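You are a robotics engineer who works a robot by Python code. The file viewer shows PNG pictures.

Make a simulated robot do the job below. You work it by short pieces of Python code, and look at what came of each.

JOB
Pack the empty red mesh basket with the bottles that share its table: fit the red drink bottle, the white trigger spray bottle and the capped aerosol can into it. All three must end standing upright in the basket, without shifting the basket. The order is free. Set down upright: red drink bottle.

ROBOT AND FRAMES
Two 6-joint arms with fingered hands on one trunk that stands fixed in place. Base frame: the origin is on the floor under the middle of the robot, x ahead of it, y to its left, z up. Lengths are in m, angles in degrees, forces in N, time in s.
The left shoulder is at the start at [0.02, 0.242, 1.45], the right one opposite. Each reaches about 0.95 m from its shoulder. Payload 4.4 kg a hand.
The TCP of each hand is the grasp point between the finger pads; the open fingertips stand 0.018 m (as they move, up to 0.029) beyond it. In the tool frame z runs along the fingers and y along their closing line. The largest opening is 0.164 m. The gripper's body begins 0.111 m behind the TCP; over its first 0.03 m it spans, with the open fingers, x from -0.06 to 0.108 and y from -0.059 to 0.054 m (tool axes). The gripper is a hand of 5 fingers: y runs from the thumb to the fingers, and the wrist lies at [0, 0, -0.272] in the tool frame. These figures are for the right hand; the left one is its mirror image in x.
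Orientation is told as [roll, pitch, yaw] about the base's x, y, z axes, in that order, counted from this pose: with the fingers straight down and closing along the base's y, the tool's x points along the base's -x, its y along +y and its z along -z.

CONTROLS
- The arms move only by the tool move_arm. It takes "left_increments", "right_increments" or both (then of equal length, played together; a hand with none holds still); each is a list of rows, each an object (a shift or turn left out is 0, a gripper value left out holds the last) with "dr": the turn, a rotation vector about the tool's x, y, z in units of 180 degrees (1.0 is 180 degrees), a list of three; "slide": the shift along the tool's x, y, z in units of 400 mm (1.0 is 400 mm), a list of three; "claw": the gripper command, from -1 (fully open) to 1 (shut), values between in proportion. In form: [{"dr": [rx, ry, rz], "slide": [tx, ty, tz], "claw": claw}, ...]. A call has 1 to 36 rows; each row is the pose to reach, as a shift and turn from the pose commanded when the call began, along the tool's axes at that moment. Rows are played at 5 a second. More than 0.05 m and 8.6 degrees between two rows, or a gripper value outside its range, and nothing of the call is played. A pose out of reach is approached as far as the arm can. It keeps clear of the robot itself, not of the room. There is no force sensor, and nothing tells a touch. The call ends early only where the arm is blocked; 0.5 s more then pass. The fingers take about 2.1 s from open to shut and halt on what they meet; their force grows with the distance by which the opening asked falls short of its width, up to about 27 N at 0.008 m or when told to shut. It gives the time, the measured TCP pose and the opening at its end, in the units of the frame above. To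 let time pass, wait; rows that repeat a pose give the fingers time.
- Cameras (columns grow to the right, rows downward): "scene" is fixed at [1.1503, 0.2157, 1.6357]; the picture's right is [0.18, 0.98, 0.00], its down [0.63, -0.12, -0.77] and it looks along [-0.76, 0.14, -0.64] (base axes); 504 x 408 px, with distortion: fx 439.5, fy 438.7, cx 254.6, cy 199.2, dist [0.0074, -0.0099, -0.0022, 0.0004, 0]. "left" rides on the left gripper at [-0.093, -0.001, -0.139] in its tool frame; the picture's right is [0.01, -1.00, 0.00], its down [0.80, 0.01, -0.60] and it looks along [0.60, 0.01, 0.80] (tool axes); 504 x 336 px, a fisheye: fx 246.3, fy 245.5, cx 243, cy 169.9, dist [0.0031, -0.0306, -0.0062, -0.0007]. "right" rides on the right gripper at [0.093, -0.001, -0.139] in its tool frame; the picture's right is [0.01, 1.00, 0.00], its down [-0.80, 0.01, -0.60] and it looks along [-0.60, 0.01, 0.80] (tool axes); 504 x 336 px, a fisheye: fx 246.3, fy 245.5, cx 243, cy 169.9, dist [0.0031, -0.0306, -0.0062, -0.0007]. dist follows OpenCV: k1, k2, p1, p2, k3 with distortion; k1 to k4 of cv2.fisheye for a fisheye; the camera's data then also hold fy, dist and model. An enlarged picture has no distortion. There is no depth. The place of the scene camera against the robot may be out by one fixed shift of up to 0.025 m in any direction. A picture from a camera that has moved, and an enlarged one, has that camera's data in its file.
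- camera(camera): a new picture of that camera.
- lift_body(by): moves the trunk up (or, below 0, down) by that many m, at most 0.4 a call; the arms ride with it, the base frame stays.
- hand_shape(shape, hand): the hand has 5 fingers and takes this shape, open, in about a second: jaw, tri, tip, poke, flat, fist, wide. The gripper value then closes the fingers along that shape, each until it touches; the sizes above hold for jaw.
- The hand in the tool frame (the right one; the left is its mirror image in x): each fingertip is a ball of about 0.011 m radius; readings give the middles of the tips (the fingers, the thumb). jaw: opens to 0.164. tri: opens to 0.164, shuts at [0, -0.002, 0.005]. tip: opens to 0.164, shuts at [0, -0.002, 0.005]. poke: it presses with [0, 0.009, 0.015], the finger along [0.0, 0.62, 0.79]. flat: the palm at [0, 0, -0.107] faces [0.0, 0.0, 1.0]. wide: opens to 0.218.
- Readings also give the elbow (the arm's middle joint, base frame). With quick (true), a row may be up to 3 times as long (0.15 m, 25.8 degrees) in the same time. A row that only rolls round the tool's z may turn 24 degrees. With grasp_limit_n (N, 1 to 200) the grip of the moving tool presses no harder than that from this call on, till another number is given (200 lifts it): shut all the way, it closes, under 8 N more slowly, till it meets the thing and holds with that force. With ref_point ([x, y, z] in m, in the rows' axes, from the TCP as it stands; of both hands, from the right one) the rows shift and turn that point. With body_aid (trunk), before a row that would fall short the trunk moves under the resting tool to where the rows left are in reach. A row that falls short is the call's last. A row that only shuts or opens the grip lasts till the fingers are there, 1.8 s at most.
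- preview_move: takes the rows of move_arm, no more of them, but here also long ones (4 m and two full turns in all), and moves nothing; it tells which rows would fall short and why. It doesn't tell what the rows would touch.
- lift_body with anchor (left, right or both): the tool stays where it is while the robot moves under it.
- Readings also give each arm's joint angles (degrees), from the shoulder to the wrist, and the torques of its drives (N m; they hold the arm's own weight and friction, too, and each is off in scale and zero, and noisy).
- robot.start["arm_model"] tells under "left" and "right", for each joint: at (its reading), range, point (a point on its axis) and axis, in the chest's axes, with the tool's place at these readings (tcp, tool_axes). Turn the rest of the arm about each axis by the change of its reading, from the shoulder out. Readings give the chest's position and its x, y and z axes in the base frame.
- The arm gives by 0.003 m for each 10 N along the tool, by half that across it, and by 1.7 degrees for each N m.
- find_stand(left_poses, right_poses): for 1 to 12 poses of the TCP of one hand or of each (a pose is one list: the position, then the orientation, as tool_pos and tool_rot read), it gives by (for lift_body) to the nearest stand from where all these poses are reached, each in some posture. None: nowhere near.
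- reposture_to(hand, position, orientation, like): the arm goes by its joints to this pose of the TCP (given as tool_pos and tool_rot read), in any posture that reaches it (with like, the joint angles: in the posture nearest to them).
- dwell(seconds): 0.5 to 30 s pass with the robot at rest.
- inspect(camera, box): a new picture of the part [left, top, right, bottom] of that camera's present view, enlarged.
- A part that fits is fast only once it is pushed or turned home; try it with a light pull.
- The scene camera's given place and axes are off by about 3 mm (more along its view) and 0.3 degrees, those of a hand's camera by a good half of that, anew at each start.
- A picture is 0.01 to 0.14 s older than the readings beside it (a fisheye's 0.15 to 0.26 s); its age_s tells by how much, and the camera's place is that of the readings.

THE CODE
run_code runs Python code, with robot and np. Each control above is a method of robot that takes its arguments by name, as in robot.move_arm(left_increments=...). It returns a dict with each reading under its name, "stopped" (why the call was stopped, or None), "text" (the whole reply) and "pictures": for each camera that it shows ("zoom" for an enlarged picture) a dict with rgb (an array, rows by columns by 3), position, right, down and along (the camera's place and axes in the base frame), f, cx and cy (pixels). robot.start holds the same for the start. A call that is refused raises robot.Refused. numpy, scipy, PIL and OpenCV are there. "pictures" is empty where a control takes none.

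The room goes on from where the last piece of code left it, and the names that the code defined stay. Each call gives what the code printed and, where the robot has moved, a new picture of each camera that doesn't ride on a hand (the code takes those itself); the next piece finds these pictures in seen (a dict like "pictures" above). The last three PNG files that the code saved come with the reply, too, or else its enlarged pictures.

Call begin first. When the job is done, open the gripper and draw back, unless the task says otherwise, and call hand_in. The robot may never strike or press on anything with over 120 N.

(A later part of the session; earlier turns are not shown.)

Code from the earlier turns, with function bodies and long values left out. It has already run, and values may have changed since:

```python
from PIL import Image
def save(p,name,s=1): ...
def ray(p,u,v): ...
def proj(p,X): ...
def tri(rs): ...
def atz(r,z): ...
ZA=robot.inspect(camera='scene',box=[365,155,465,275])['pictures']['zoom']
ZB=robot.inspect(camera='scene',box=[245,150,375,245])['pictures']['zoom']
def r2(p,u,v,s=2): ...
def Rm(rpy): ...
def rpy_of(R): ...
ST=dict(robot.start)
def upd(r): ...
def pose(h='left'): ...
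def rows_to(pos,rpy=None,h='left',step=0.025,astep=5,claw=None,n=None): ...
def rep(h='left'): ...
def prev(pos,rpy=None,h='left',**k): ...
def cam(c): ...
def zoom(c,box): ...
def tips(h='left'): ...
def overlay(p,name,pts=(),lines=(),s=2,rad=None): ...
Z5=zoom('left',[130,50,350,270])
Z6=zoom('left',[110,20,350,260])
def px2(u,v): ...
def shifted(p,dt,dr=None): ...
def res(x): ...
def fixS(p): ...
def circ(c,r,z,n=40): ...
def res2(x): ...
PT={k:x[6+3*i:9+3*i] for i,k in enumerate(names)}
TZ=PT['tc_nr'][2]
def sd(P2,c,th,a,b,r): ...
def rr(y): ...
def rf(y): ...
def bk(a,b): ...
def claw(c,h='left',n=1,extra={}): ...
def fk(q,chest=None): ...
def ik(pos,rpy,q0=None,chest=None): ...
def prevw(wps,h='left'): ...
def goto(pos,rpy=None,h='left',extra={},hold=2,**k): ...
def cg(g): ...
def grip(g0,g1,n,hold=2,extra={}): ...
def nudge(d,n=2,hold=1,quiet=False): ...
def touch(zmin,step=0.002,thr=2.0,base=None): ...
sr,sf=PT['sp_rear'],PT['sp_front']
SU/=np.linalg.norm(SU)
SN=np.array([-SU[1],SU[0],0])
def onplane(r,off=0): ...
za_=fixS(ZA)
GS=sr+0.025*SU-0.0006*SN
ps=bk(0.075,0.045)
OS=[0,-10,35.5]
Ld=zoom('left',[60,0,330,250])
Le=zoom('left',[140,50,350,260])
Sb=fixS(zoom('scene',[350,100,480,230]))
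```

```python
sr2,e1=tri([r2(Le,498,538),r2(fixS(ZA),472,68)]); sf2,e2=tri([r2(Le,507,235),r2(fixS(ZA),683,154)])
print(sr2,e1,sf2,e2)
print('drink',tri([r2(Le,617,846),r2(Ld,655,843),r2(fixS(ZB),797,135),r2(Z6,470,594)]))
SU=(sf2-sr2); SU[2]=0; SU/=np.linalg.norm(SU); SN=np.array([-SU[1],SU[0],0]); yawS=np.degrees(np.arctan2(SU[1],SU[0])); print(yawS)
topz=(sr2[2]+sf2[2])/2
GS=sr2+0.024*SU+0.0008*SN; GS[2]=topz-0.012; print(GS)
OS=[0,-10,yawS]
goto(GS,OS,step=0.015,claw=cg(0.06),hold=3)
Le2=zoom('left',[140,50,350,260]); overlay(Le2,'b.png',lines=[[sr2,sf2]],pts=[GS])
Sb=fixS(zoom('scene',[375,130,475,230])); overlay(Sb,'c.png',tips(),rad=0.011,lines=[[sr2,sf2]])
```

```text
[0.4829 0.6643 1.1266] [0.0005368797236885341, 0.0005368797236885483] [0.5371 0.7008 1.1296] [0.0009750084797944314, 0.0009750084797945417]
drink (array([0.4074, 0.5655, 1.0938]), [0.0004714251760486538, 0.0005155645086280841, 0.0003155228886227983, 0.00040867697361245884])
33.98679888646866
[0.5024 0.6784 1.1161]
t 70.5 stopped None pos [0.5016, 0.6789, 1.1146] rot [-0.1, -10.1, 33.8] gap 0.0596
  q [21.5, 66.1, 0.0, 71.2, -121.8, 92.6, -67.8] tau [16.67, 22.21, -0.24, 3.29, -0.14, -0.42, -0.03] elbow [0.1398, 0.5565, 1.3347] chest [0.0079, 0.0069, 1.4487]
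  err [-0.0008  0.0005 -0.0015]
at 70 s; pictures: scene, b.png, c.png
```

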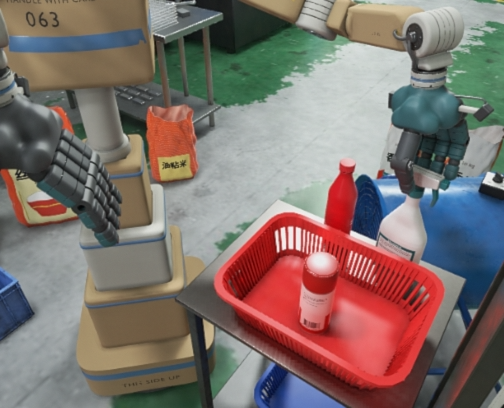

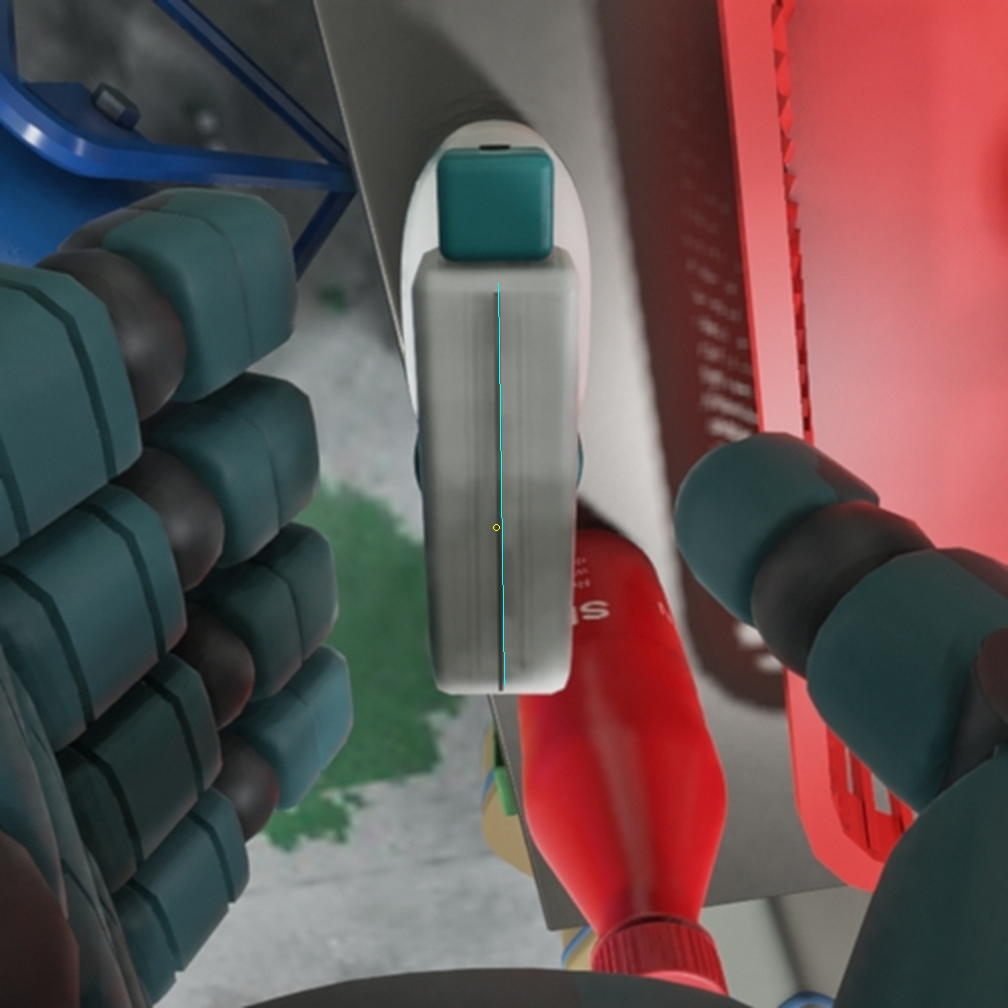

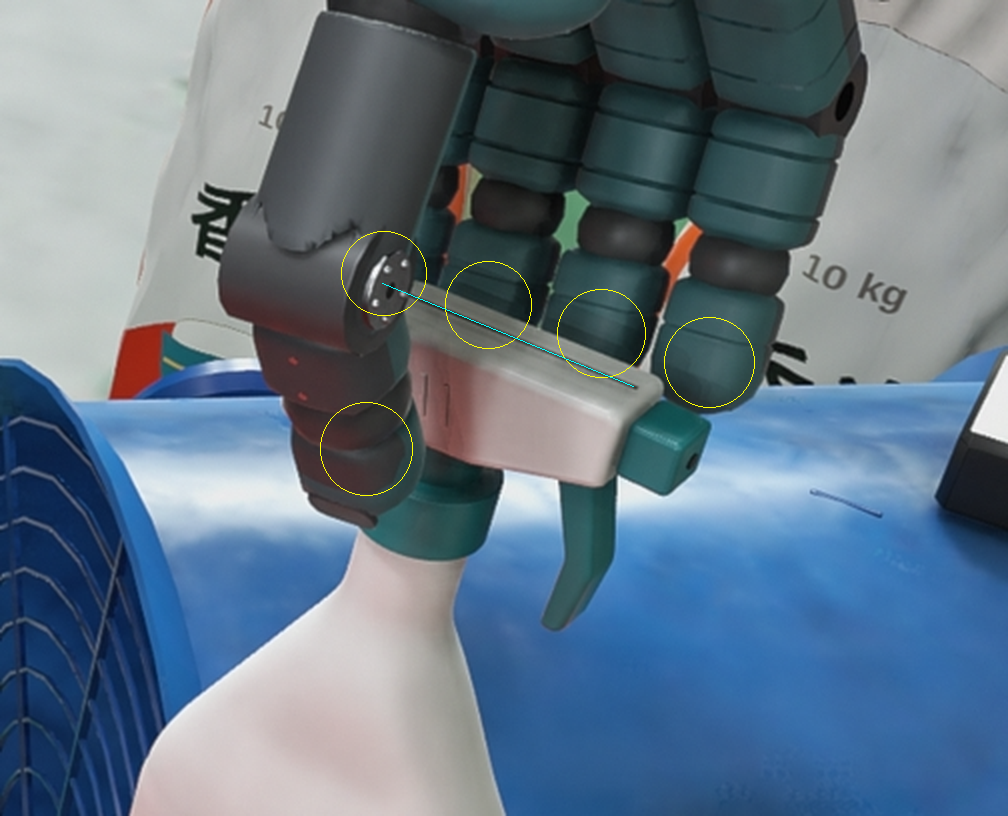

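```python
grip(0.06,0.034,4,hold=0)
grip(0.034,0.008,8,hold=3)
PICK_S=pose()
A1=zoom('left',[140,50,350,260]); save(A1,'a.png',1)
B1=fixS(zoom('scene',[360,130,480,280])); 
nudge([0,0,0.015],n=6,hold=4)
A2=zoom('left',[140,50,350,260])
B2=fixS(zoom('scene',[360,130,480,280]))
def side(ps,name,s=1):
    im=Image.fromarray(np.concatenate([np.asarray(p['rgb']) for p in ps],1).astype('uint8'))
    if s!=1: im=im.resize((int(im.width*s),int(im.height*s)),Image.LANCZOS)
    im.save(name)
side([A1,A2],'a.png',1.4); side([B1,B2],'b.png',1.4); print(ST['left_fingertips'])
```

```text
t 72.6 stopped None pos [0.5018, 0.6788, 1.1146] rot [-0.1, -10.1, 33.8] gap 0.0346
  q [21.6, 66.1, 0.0, 71.2, -121.8, 92.6, -67.8] tau [16.17, 22.83, -0.23, 3.47, -0.04, -0.51, -0.01] elbow [0.1398, 0.5565, 1.3347] chest [0.0081, 0.0069, 1.4487]
  tips [[-0.0428, 0.0276, 0.0051], [-0.0141, 0.0278, 0.0063], [0.0141, 0.0278, 0.0063], [0.0437, 0.0286, 0.0062], [0.0002, -0.0299, 0.0031]]
t 76.3 stopped None pos [0.5008, 0.6783, 1.1154] rot [0.1, -9.9, 33.8] gap 0.024
  q [21.6, 66.0, 0.0, 71.2, -122.0, 92.8, -67.8] tau [18.88, 23.86, -0.19, 4.2, -0.11, -0.76, 0.05] elbow [0.1398, 0.5565, 1.3347] chest [0.0113, 0.0067, 1.4495]
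  tips [[-0.0432, 0.0222, 0.006], [-0.014, 0.0219, 0.006], [0.014, 0.0212, 0.0059], [0.0434, 0.022, 0.0057], [0.0001, -0.0213, 0.001]]
pos [0.503, 0.6794, 1.1305] rot [-0.2, -9.9, 33.8] gap 0.024 tau [19.75, 26.28, -0.19, 4.9, -0.15, -0.86, 0.02] None
[[-0.0432, 0.0222, 0.006], [-0.014, 0.0219, 0.006], [0.014, 0.0212, 0.0059], [0.0434, 0.022, 0.0057], [0.0001, -0.0213, 0.001]]
at 78 s; pictures: scene, a.png, b.png
```

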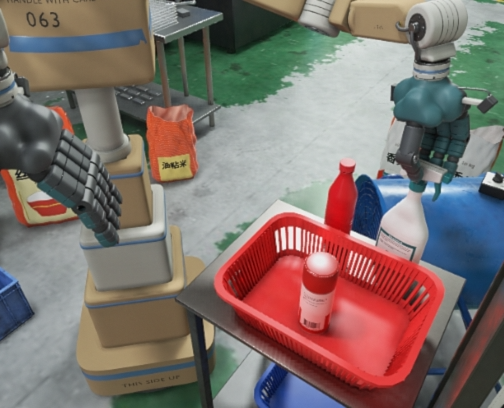

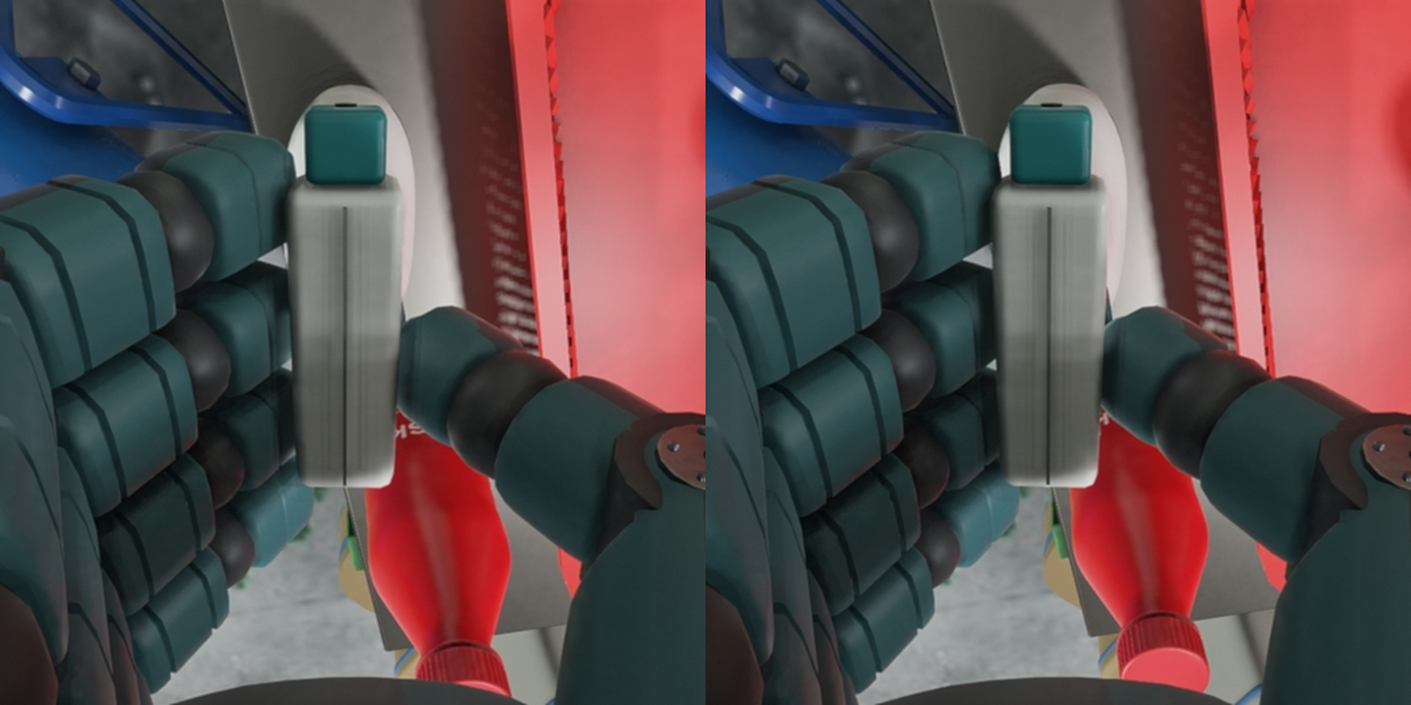

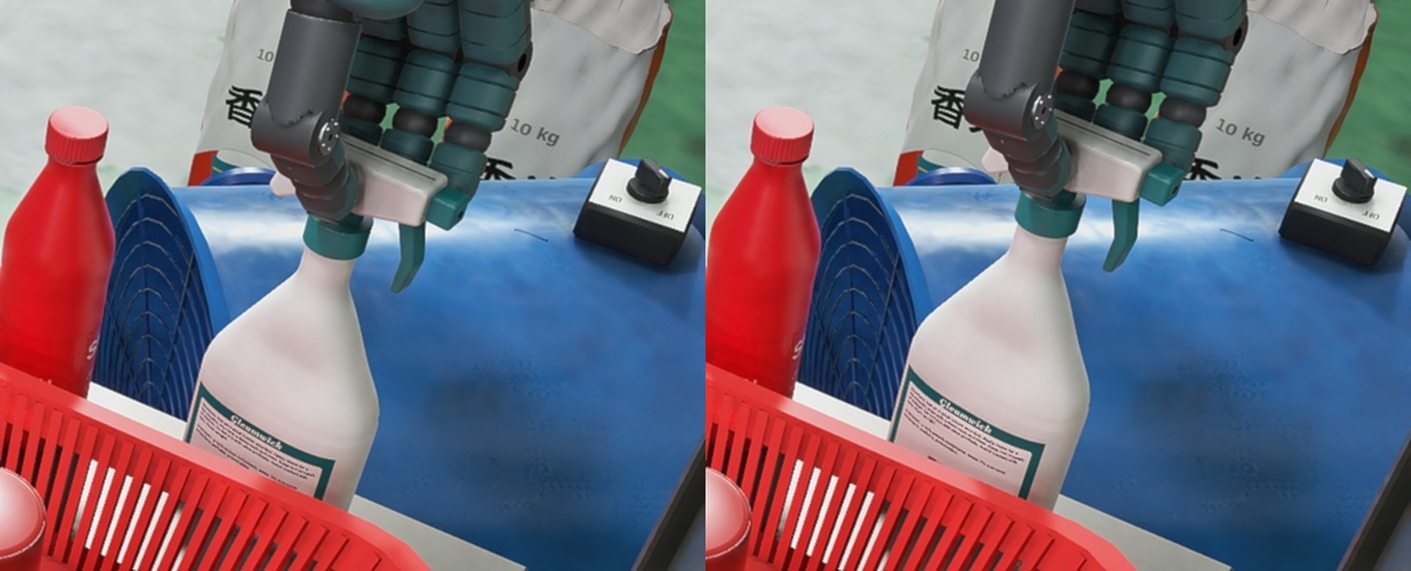

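```python
goto([GS[0],GS[1],1.252],OS,step=0.018,hold=3)
A3=zoom('left',[140,50,350,260]); side([A2,A3],'a.png',1.4)
def ell(c,a,b,yaw,z,n=40):
    u=np.array([np.cos(np.radians(yaw)),np.sin(np.radians(yaw))]); v=np.array([-u[1],u[0]])
    return [list(np.array(c[:2])+a*np.cos(t)*u+b*np.sin(t)*v)+[z] for t in np.linspace(0,2*np.pi,n)]
cc=pose()[0]; dz=cc[2]-PICK_S[0][2]
B3=fixS(zoom('scene',[330,80,504,260])); overlay(B3,'b.png',lines=[ell(cc,0.055,0.029,yawS,TZ+dz),ell(cc,0.055,0.029,yawS,TZ+dz+0.1)])
```

```text
t 81.3 stopped None pos [0.5014, 0.6769, 1.2525] rot [0.3, -10.1, 34.1] gap 0.024
  q [31.6, 74.5, 0.0, 73.0, -116.4, 105.5, -65.7] tau [20.08, 26.49, -0.19, 4.03, -0.17, -0.85, 0.05] elbow [0.1562, 0.5706, 1.4017] chest [0.0107, 0.0073, 1.4483]
  err [-0.001  -0.0015  0.0005]
at 81 s; pictures: scene, a.png, b.png
```

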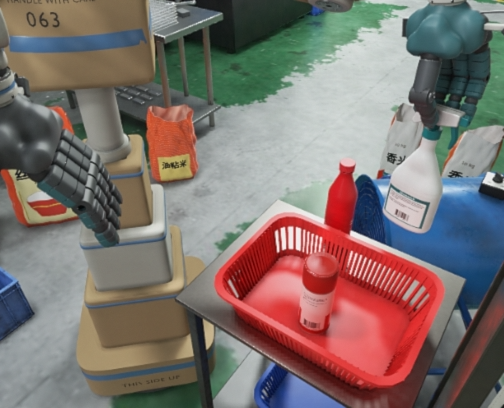

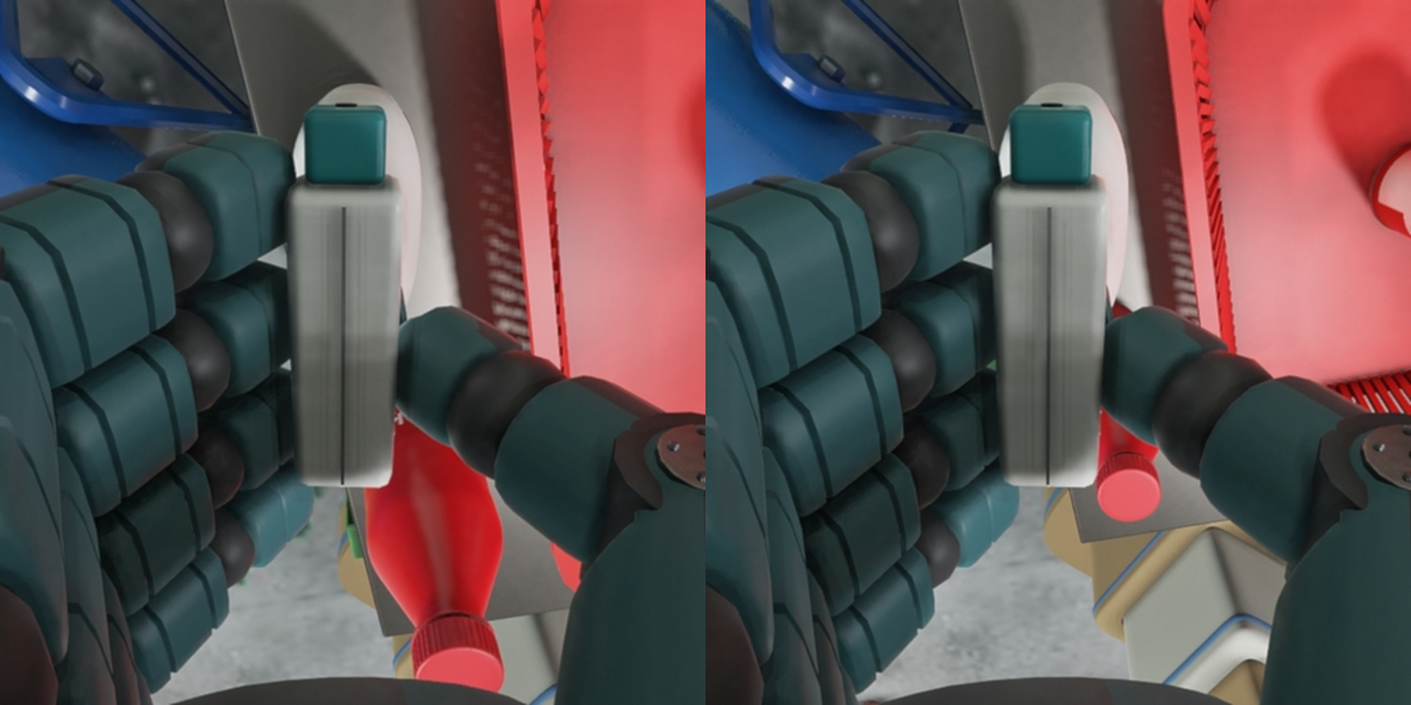

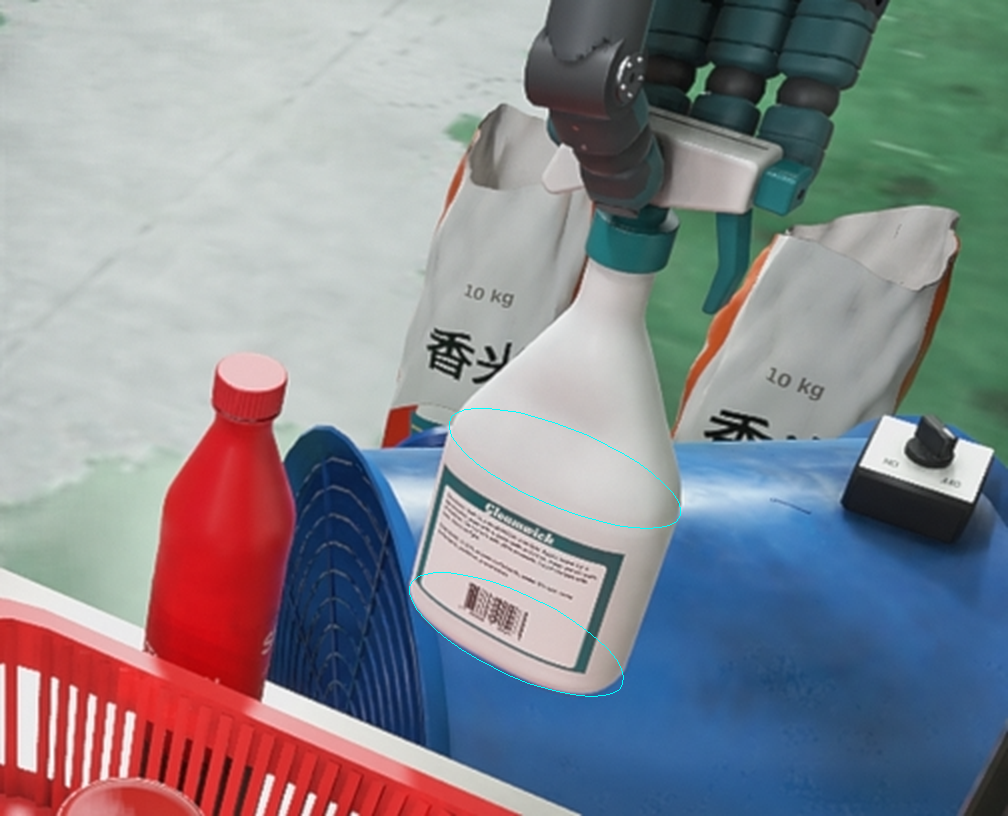

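```python
OS2=[1.2,-10,38]
ps=bk(0.076,0.04)
r=prevw([([0.57,0.615,1.25],OS2),([ps[0],ps[1],1.25],OS2),([ps[0],ps[1],1.112],OS2)])
if r['text'].startswith('every'):
    goto([ps[0],ps[1],1.25],OS2,step=0.014,hold=3)
    A4=zoom('left',[110,10,380,280]); cc=pose()[0]; dz=cc[2]-PICK_S[0][2]
    overlay(A4,'a.png',lines=[ell(cc,0.055,0.029,38,TZ+0.004)])
    B4=fixS(zoom('scene',[250,130,504,390])); overlay(B4,'b.png',lines=[ell(cc,0.055,0.029,38,TZ+dz),ell(cc,0.055,0.029,38,TZ+0.004)])
```

```text
every row is in reach
t 86.0 stopped None pos [0.6359, 0.55, 1.2511] rot [1.0, -10.1, 38.0] gap 0.0234
  q [55.3, 48.4, 0.0, 60.9, -147.7, 113.5, -61.8] tau [29.79, 17.63, -0.19, 8.03, -0.24, -0.79, 0.05] elbow [0.3033, 0.4593, 1.3739] chest [0.0139, 0.006, 1.4492]
  err [-0.0006 -0.002   0.0011]
at 86 s; pictures: scene, a.png, b.png
```

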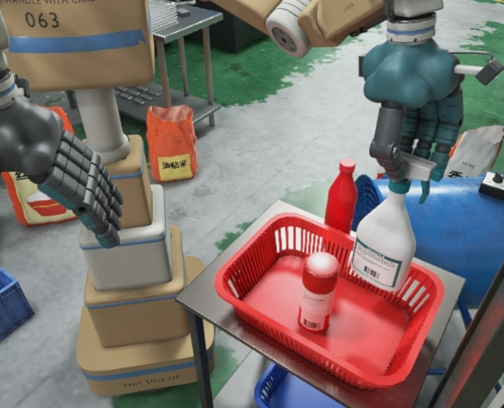

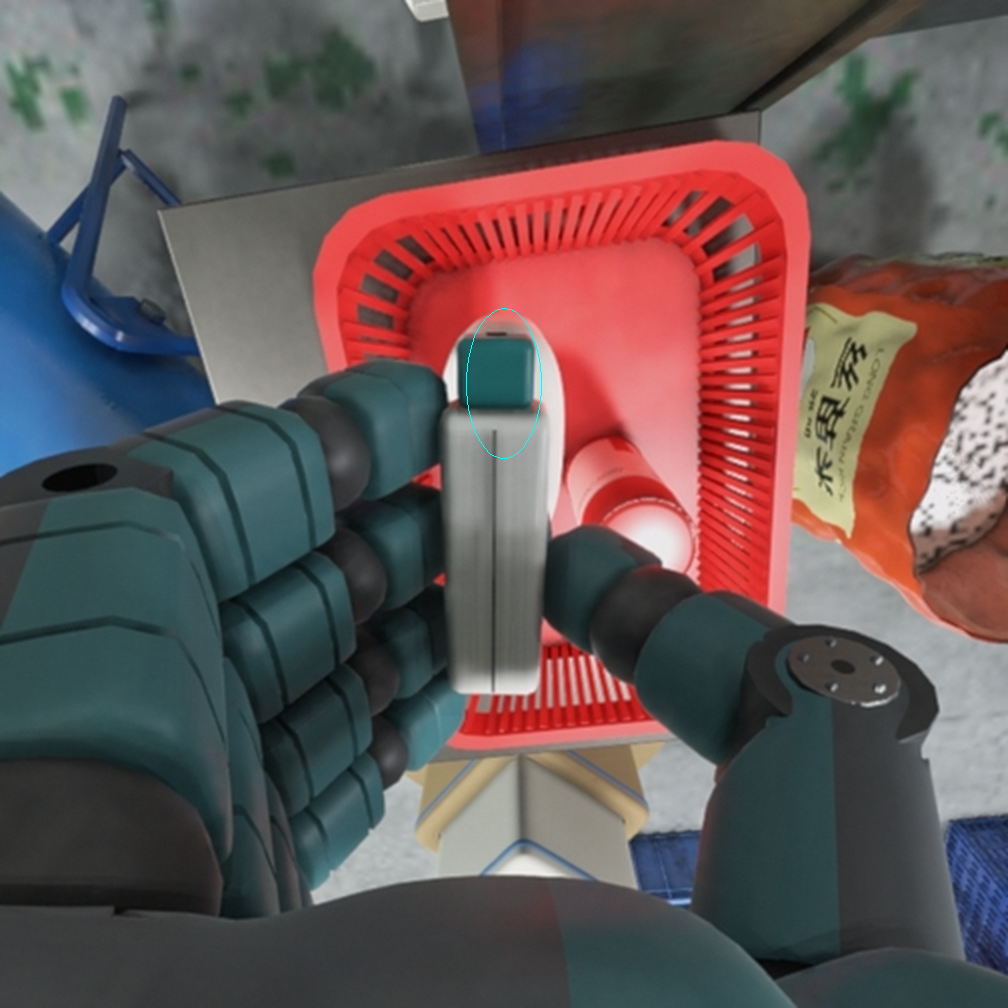

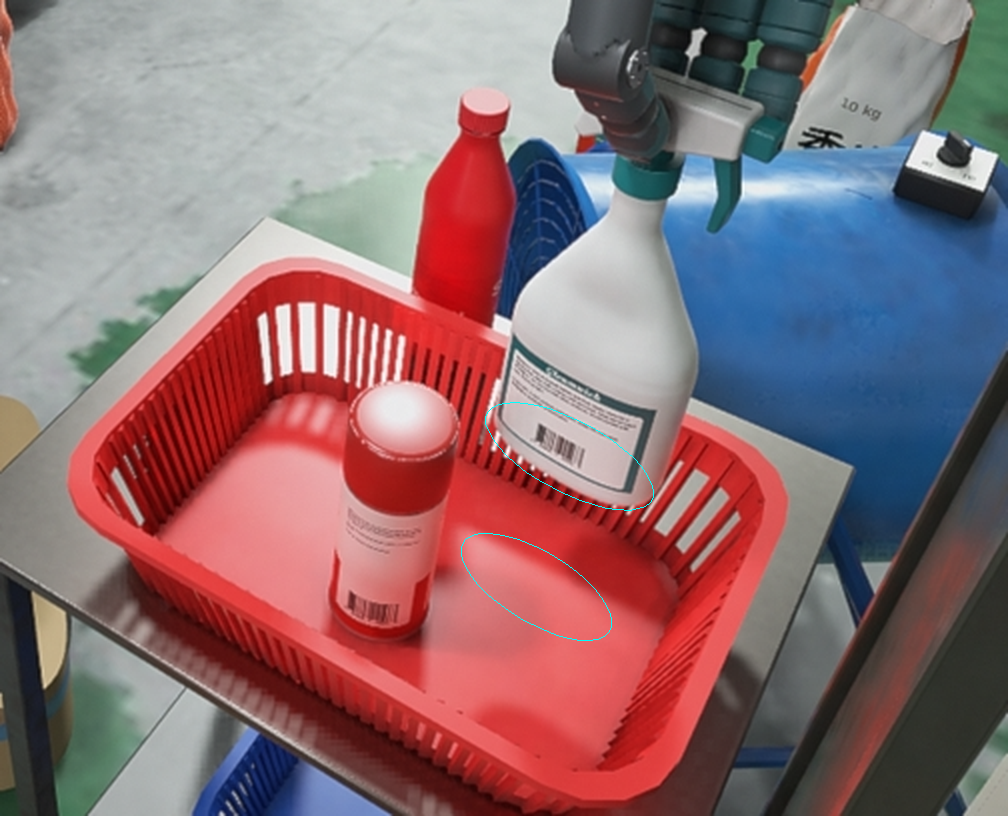

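```python
OS2=[0.5,-10,38]
goto([ps[0],ps[1],1.133],OS2,step=0.016,hold=3)
nudge([0,0,-0.003]); t1=np.array(ST['left_joint torques'])
nudge([0,0,-0.002]); t2=np.array(ST['left_joint torques'])
touch(1.114,base=(t1+t2)/2,thr=2.8)
cc=pose()[0]
B4=fixS(zoom('scene',[290,160,470,370])); overlay(B4,'b.png',lines=[ell(cc,0.055,0.029,38,TZ+0.004),ell(cc,0.055,0.029,38,TZ+0.104)])
A5=zoom('left',[140,50,350,260]); side([A1,A5],'a.png',1.4)
```

```text
t 89.1 stopped None pos [0.636, 0.5541, 1.1324] rot [0.7, -10.0, 37.9] gap 0.023
  q [45.5, 44.5, 0.0, 59.9, -148.2, 102.2, -61.7] tau [29.68, 19.26, -0.16, 8.57, -0.35, -0.79, -0.01] elbow [0.2819, 0.4544, 1.3134] chest [0.0137, 0.006, 1.4492]
  err [-0.0005  0.0021 -0.0006]
pos [0.637, 0.5532, 1.1284] rot [0.7, -9.9, 37.9] gap 0.023 tau [28.76, 18.88, -0.26, 8.99, -0.31, -0.76, 0.04] None
pos [0.6382, 0.5533, 1.1284] rot [0.7, -10.0, 37.9] gap 0.023 tau [29.64, 19.36, -0.23, 8.78, -0.26, -0.8, 0.0] None
pos [0.6376, 0.5533, 1.1253] rot [0.7, -10.0, 37.9] gap 0.023 tau [28.94, 18.28, -0.13, 8.69, -0.33, -0.71, 0.03] None
pos [0.6369, 0.555, 1.1233] rot [0.7, -10.0, 37.9] gap 0.023 tau [28.65, 18.75, -0.2, 9.09, -0.32, -0.83, 0.02] None
pos [0.6369, 0.554, 1.12] rot [0.7, -10.0, 37.9] gap 0.023 tau [28.92, 18.38, -0.23, 9.08, -0.34, -0.68, 0.07] None
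pos [0.6359, 0.5528, 1.1202] rot [0.7, -10.1, 37.9] gap 0.023 tau [26.95, 16.53, -0.2, 7.26, -0.09, -0.58, -0.01] None
contact 6.465
at 94 s; pictures: scene, b.png, a.png
```

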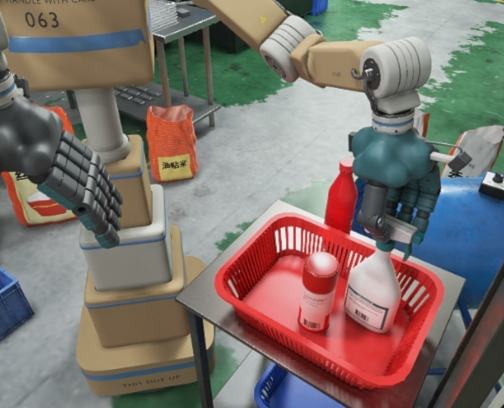

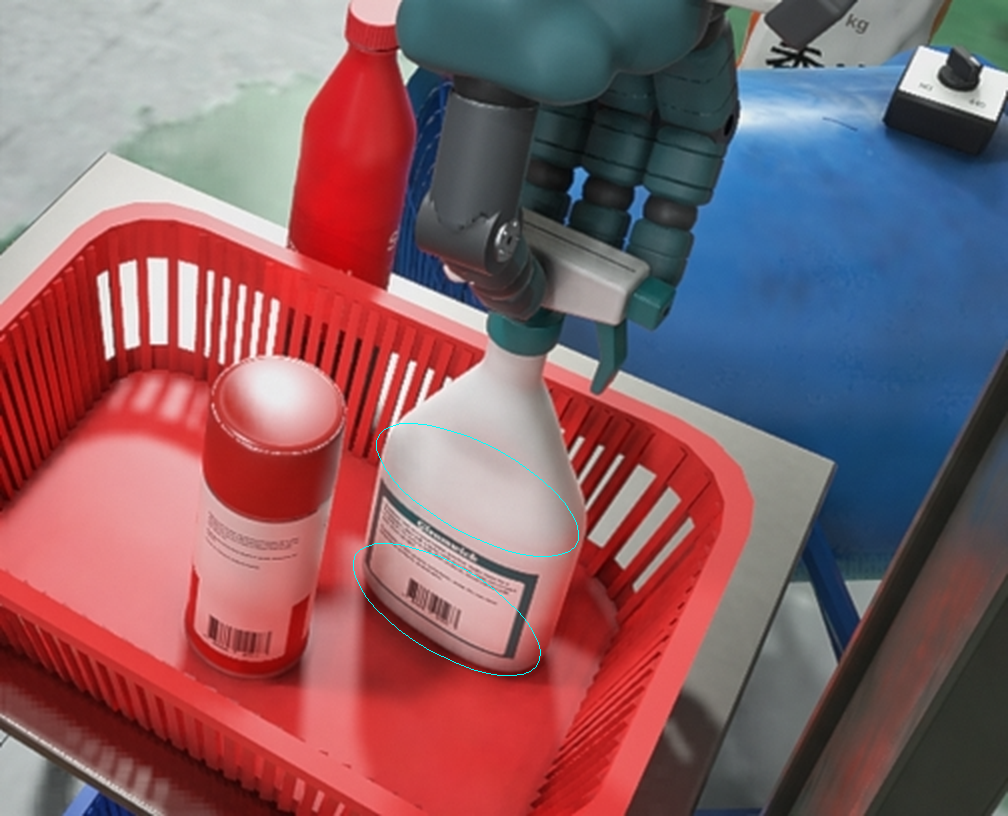

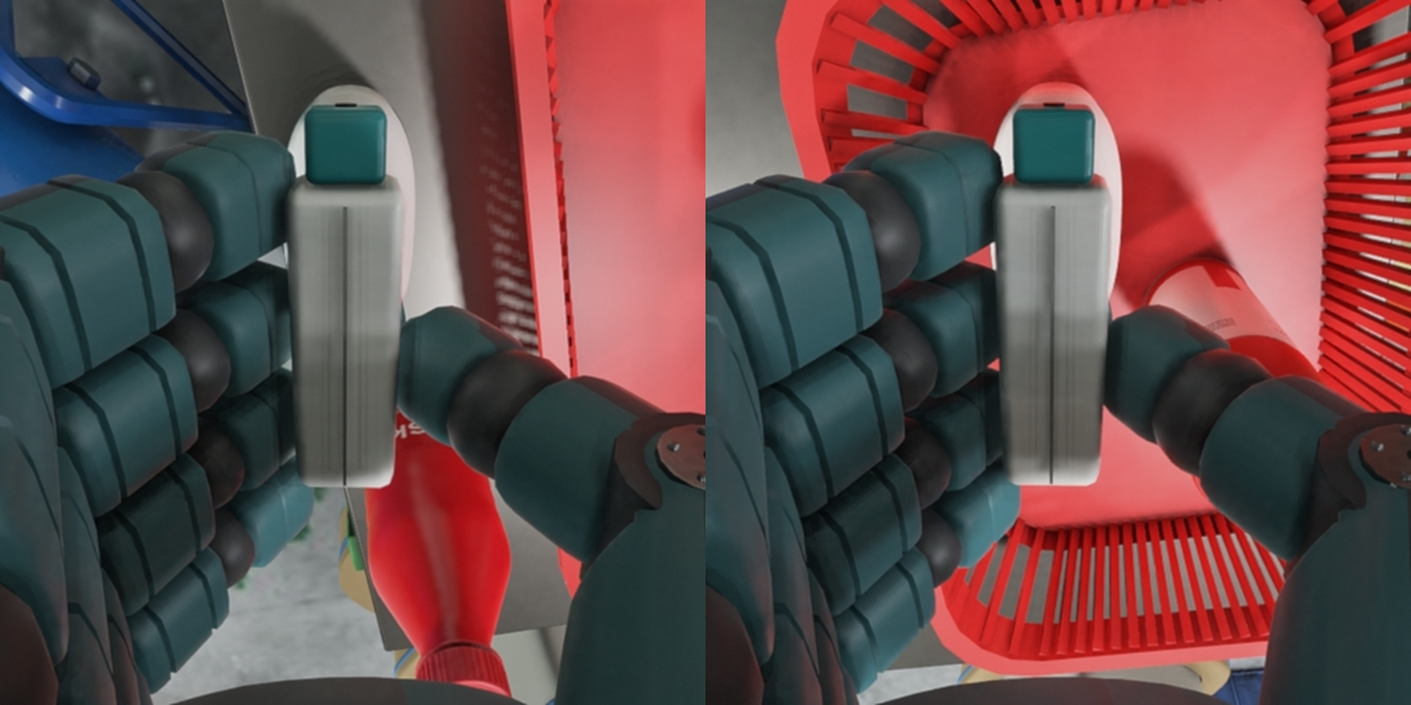

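```python
nudge([0,0,-0.001])
grip(0.012,0.032,7,hold=1)
grip(0.032,0.075,6,hold=1)
A6=zoom('left',[140,50,350,260])
p=pose()[0]
goto([p[0],p[1],1.205],[0,-10,38],step=0.018)
A7=zoom('left',[110,40,380,310]); side([A6,A7],'a.png',1.4)
B4=fixS(zoom('scene',[210,150,470,400])); save(B4,'b.png',2)
```

```text
pos [0.6358, 0.5529, 1.1201] rot [0.7, -10.1, 37.9] gap 0.023 tau [23.83, 16.19, -0.09, 6.82, 0.25, -0.19, 0.06] None
t 97.0 stopped None pos [0.6369, 0.5528, 1.1184] rot [0.7, -10.0, 37.9] gap 0.0328
  q [44.9, 43.7, 0.0, 58.8, -148.8, 100.3, -62.1] tau [24.5, 16.5, -0.24, 6.45, -0.11, -0.43, 0.02] elbow [0.2828, 0.4512, 1.3098] chest [0.0117, 0.005, 1.4488]
  tips [[-0.0435, 0.0275, 0.0058], [-0.0142, 0.0274, 0.0062], [0.0145, 0.0278, 0.0061], [0.043, 0.0272, 0.0068], [0.0004, -0.0299, 0.0021]]
t 99.8 stopped None pos [0.6369, 0.5528, 1.1184] rot [0.7, -10.0, 37.9] gap 0.0743
  q [44.9, 43.7, 0.0, 58.8, -148.8, 100.3, -62.1] tau [24.38, 16.04, -0.24, 6.49, -0.14, -0.43, 0.01] elbow [0.2828, 0.4512, 1.3098] chest [0.0116, 0.005, 1.4488]
  tips [[-0.0429, 0.0497, 0.0058], [-0.0144, 0.0487, 0.006], [0.0144, 0.0479, 0.0062], [0.0428, 0.0492, 0.0066], [0.0001, -0.0508, 0.0029]]
t 102.7 stopped None pos [0.6361, 0.5534, 1.2038] rot [0.0, -9.9, 37.9] gap 0.0744
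  q [50.7, 47.5, 0.0, 61.0, -146.2, 108.6, -61.5] tau [24.74, 15.61, -0.16, 5.47, -0.16, -0.53, -0.04] elbow [0.2935, 0.458, 1.346] chest [0.0117, 0.0051, 1.4488]
  err [-0.0008  0.0006 -0.0012]
at 103 s; pictures: scene, a.png, b.png
```

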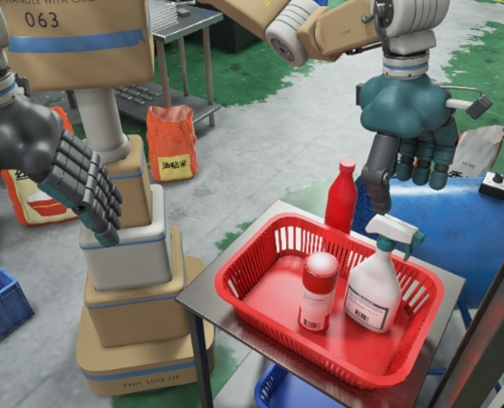

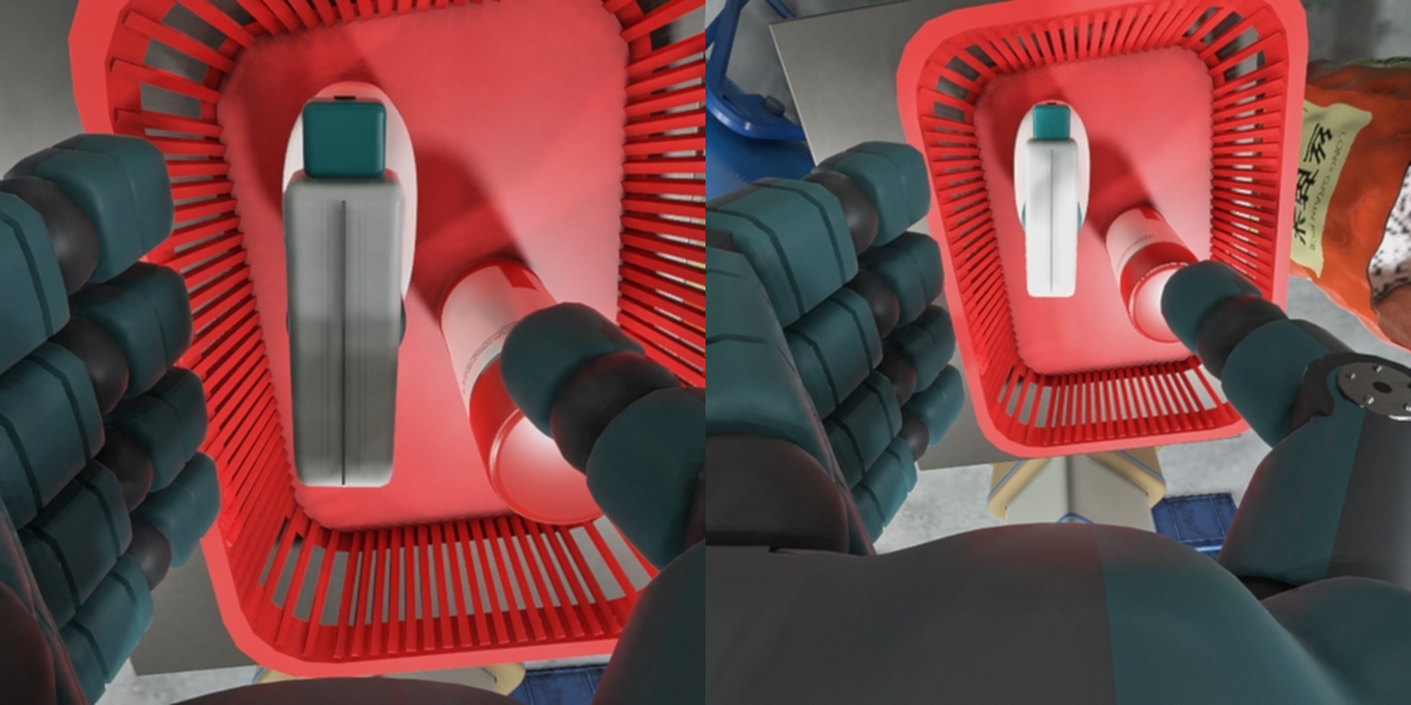

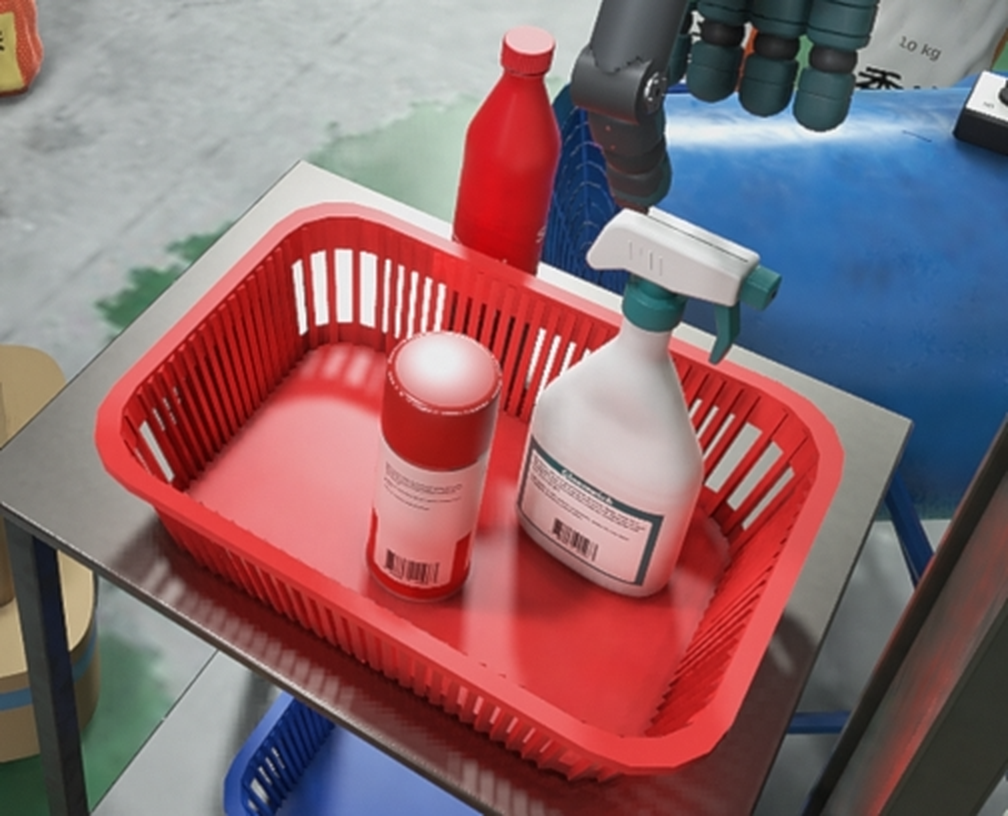

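```python
Dk=np.array([0.407,0.5655,1.0938])
zz=fixS(zoom('scene',[300,150,390,240]))
overlay(zz,'a.png',lines=[circ(Dk,0.0335,Dk[2]-d) for d in (0.075,0.09,0.105)]+[circ(Dk,0.0165,Dk[2])])
pd=bk(-0.102,0.04); print(pd)
for pit,y1,y2 in ((-10,40,25),(-12,40,25),(-12,35,20),(-10,35,15)):
    o=[0,pit,y1]; o2=[0,pit,y2]
    W=[([0.52,0.57,1.20],o),([Dk[0],Dk[1],1.17],o),([Dk[0],Dk[1],1.006],o),([Dk[0],Dk[1],1.135],o),([0.46,0.5,1.135],o2),([pd[0],pd[1],1.135],o2),([pd[0],pd[1],1.005],o2),([pd[0],pd[1],1.15],o2)]
    print(o,o2); prevw(W)
    q=None
    for pos,rpy in W:
        q,e=ik(np.array(pos),rpy,q); print('   ',np.round(pos,3),q.round(0),round(e,4))
```

```text
[0.5106 0.4262]
[0, -10, 40] [0, -10, 25]
left hand would fall short: row 8 (row 8: joint 5 at its end (1 is at the shoulder); short by 0.013 m and 0.0 degrees; no clear posture reaches the last pose from here; it does with the tool turned by [-13.0, -6.0, -3.0] degrees about the base axes; with body_aid the robot looks for a place from which the rows are in reach)
    [0.52 0.57 1.2 ] [  30.   62.    0.   86. -125.  109.  -48.] 0.0
    [0.407 0.566 1.17 ] [ -2.  90.   0. 107. -99.  82. -33.] 0.0
    [0.407 0.566 1.006] [  -2.   61.    0.   99. -127.   86.  -43.] 0.0
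    [0.407 0.566 1.135] [  -2.   83.    0.  106. -105.   84.  -34.] 0.0
    [0.46  0.5   1.135] [  13.   64.    0.  106. -118.  101.  -48.] 0.0
    [0.511 0.426 1.135] [  25.   45.    0.  104. -135.  115.  -49.] 0.0005
    [0.511 0.426 1.005] [  17.   35.    0.   96. -149.  102.  -58.] 0.0
    [0.511 0.426 1.15 ] [  25.   47.    0.  105. -132.  115.  -48.] 0.0034
[0, -12, 40] [0, -12, 25]
every row is in reach
    [0.52 0.57 1.2 ] [  28.   63.    0.   88. -125.  108.  -46.] 0.0
    [0.407 0.566 1.17 ] [ -5.  93.   0. 108. -99.  78. -31.] 0.0
    [0.407 0.566 1.006] [  -3.   61.    0.  101. -128.   84.  -41.] 0.0
    [0.407 0.566 1.135] [  -4.   85.    0.  108. -106.   81.  -32.] 0.0
    [0.46  0.5   1.135] [  11.   65.    0.  108. -119.   99.  -47.] 0.0
    [0.511 0.426 1.135] [  24.   45.    0.  106. -136.  114.  -48.] 0.0
    [0.511 0.426 1.005] [  15.   35.    0.   98. -150.  101.  -57.] 0.0
    [0.511 0.426 1.15 ] [  25.   47.    0.  106. -134.  115.  -47.] 0.0005
[0, -12, 35] [0, -12, 20]
every row is in reach
    [0.52 0.57 1.2 ] [  28.   64.    0.   88. -123.  106.  -51.] 0.0
    [0.407 0.566 1.17 ] [ -7.  96.   0. 108. -96.  74. -37.] 0.0
    [0.407 0.566 1.006] [  -4.   62.    0.  101. -127.   82.  -46.] 0.0
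    [0.407 0.566 1.135] [  -5.   87.    0.  108. -104.   79.  -37.] 0.0
    [0.46  0.5   1.135] [  11.   66.    0.  108. -117.   97.  -52.] 0.0
    [0.511 0.426 1.135] [  23.   46.    0.  106. -134.  113.  -53.] 0.0
    [0.511 0.426 1.005] [  15.   35.    0.   98. -149.  100.  -62.] 0.0
    [0.511 0.426 1.15 ] [  25.   48.    0.  106. -133.  114.  -52.] 0.0
[0, -10, 35] [0, -10, 15]
every row is in reach
    [0.52 0.57 1.2 ] [  29.   63.    0.   86. -123.  108.  -52.] 0.0
    [0.407 0.566 1.17 ] [ -4.  92.   0. 106. -97.  80. -39.] 0.0
    [0.407 0.566 1.006] [  -3.   61.    0.   99. -125.   84.  -48.] 0.0
    [0.407 0.566 1.135] [  -3.   84.    0.  106. -104.   82.  -39.] 0.0
    [0.46  0.5   1.135] [  12.   66.    0.  105. -116.   99.  -58.] 0.0
    [0.511 0.426 1.135] [  24.   47.    0.  104. -132.  113.  -58.] 0.0
    [0.511 0.426 1.005] [  16.   36.    0.   96. -146.  101.  -67.] 0.0
    [0.511 0.426 1.15 ] [  26.   48.    0.  104. -131.  114.  -57.] 0.0
at 103 s; pictures: scene, a.png
```

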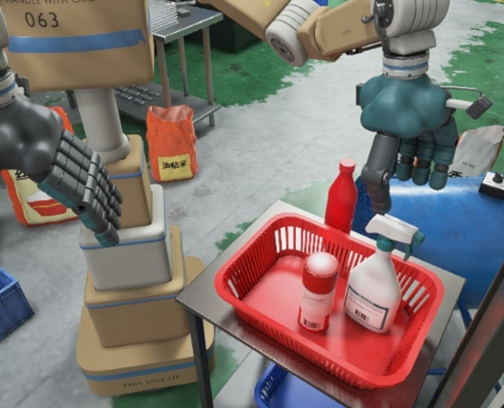

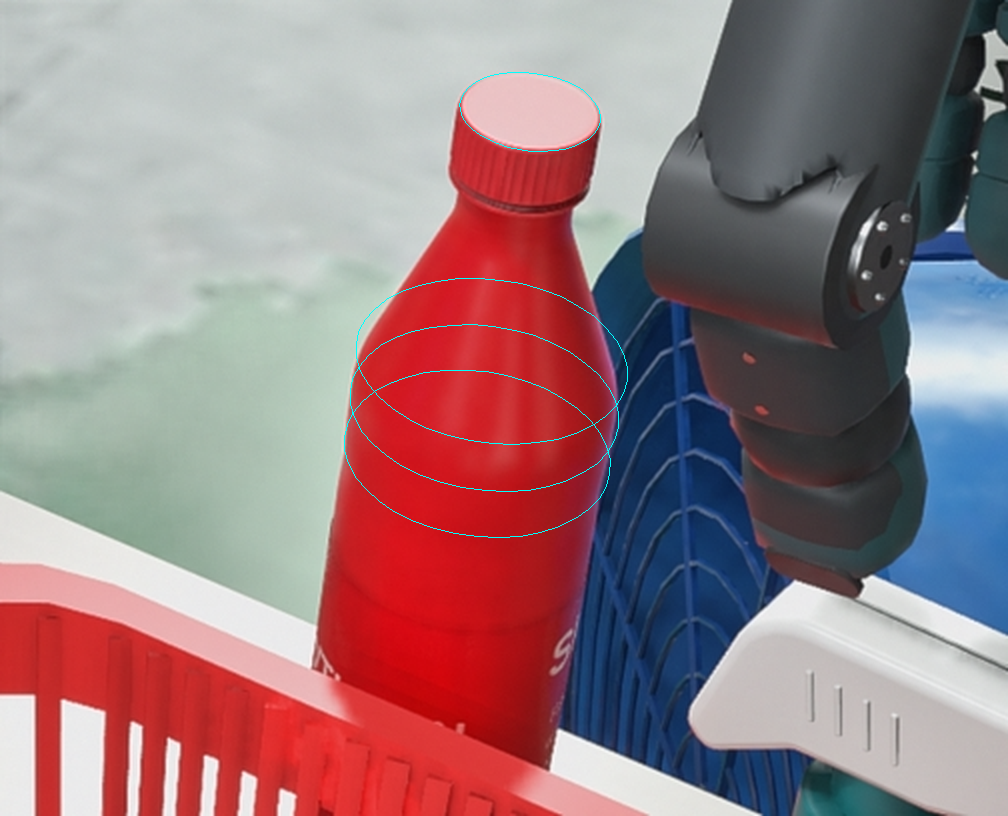

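```python
OD=[0,-12,38]
goto([0.50,0.575,1.205],OD,claw=cg(0.115),hold=0)
goto([Dk[0],Dk[1],1.16],OD,hold=3)
Lf=zoom('left',[140,50,350,260]); overlay(Lf,'a.png',lines=[circ(Dk,0.0165,Dk[2]),circ(Dk,0.033,Dk[2]-0.088)])
Sb=fixS(zoom('scene',[290,70,440,240])); overlay(Sb,'b.png',tips(),rad=0.011)
```

```text
t 104.9 stopped None pos [0.5005, 0.573, 1.2066] rot [-0.1, -12.2, 38.1] gap 0.1136
  q [23.3, 69.5, 0.0, 94.2, -117.2, 104.8, -43.7] tau [16.48, 19.36, -0.21, 1.83, -0.19, -0.27, -0.03] elbow [0.1423, 0.5658, 1.3563] chest [0.0104, 0.0063, 1.4485]
  err [ 0.0005 -0.002   0.0016]
t 107.6 stopped None pos [0.4066, 0.5678, 1.1588] rot [0.2, -11.8, 38.0] gap 0.1136
  q [-7.5, 94.6, 0.0, 110.0, -98.7, 75.1, -31.9] tau [9.77, 20.1, -0.26, -1.76, -0.27, -0.28, -0.04] elbow [0.039, 0.5963, 1.4749] chest [0.0085, 0.0056, 1.4489]
  err [-0.0004  0.0023 -0.0012]
at 108 s; pictures: scene, a.png, b.png
```

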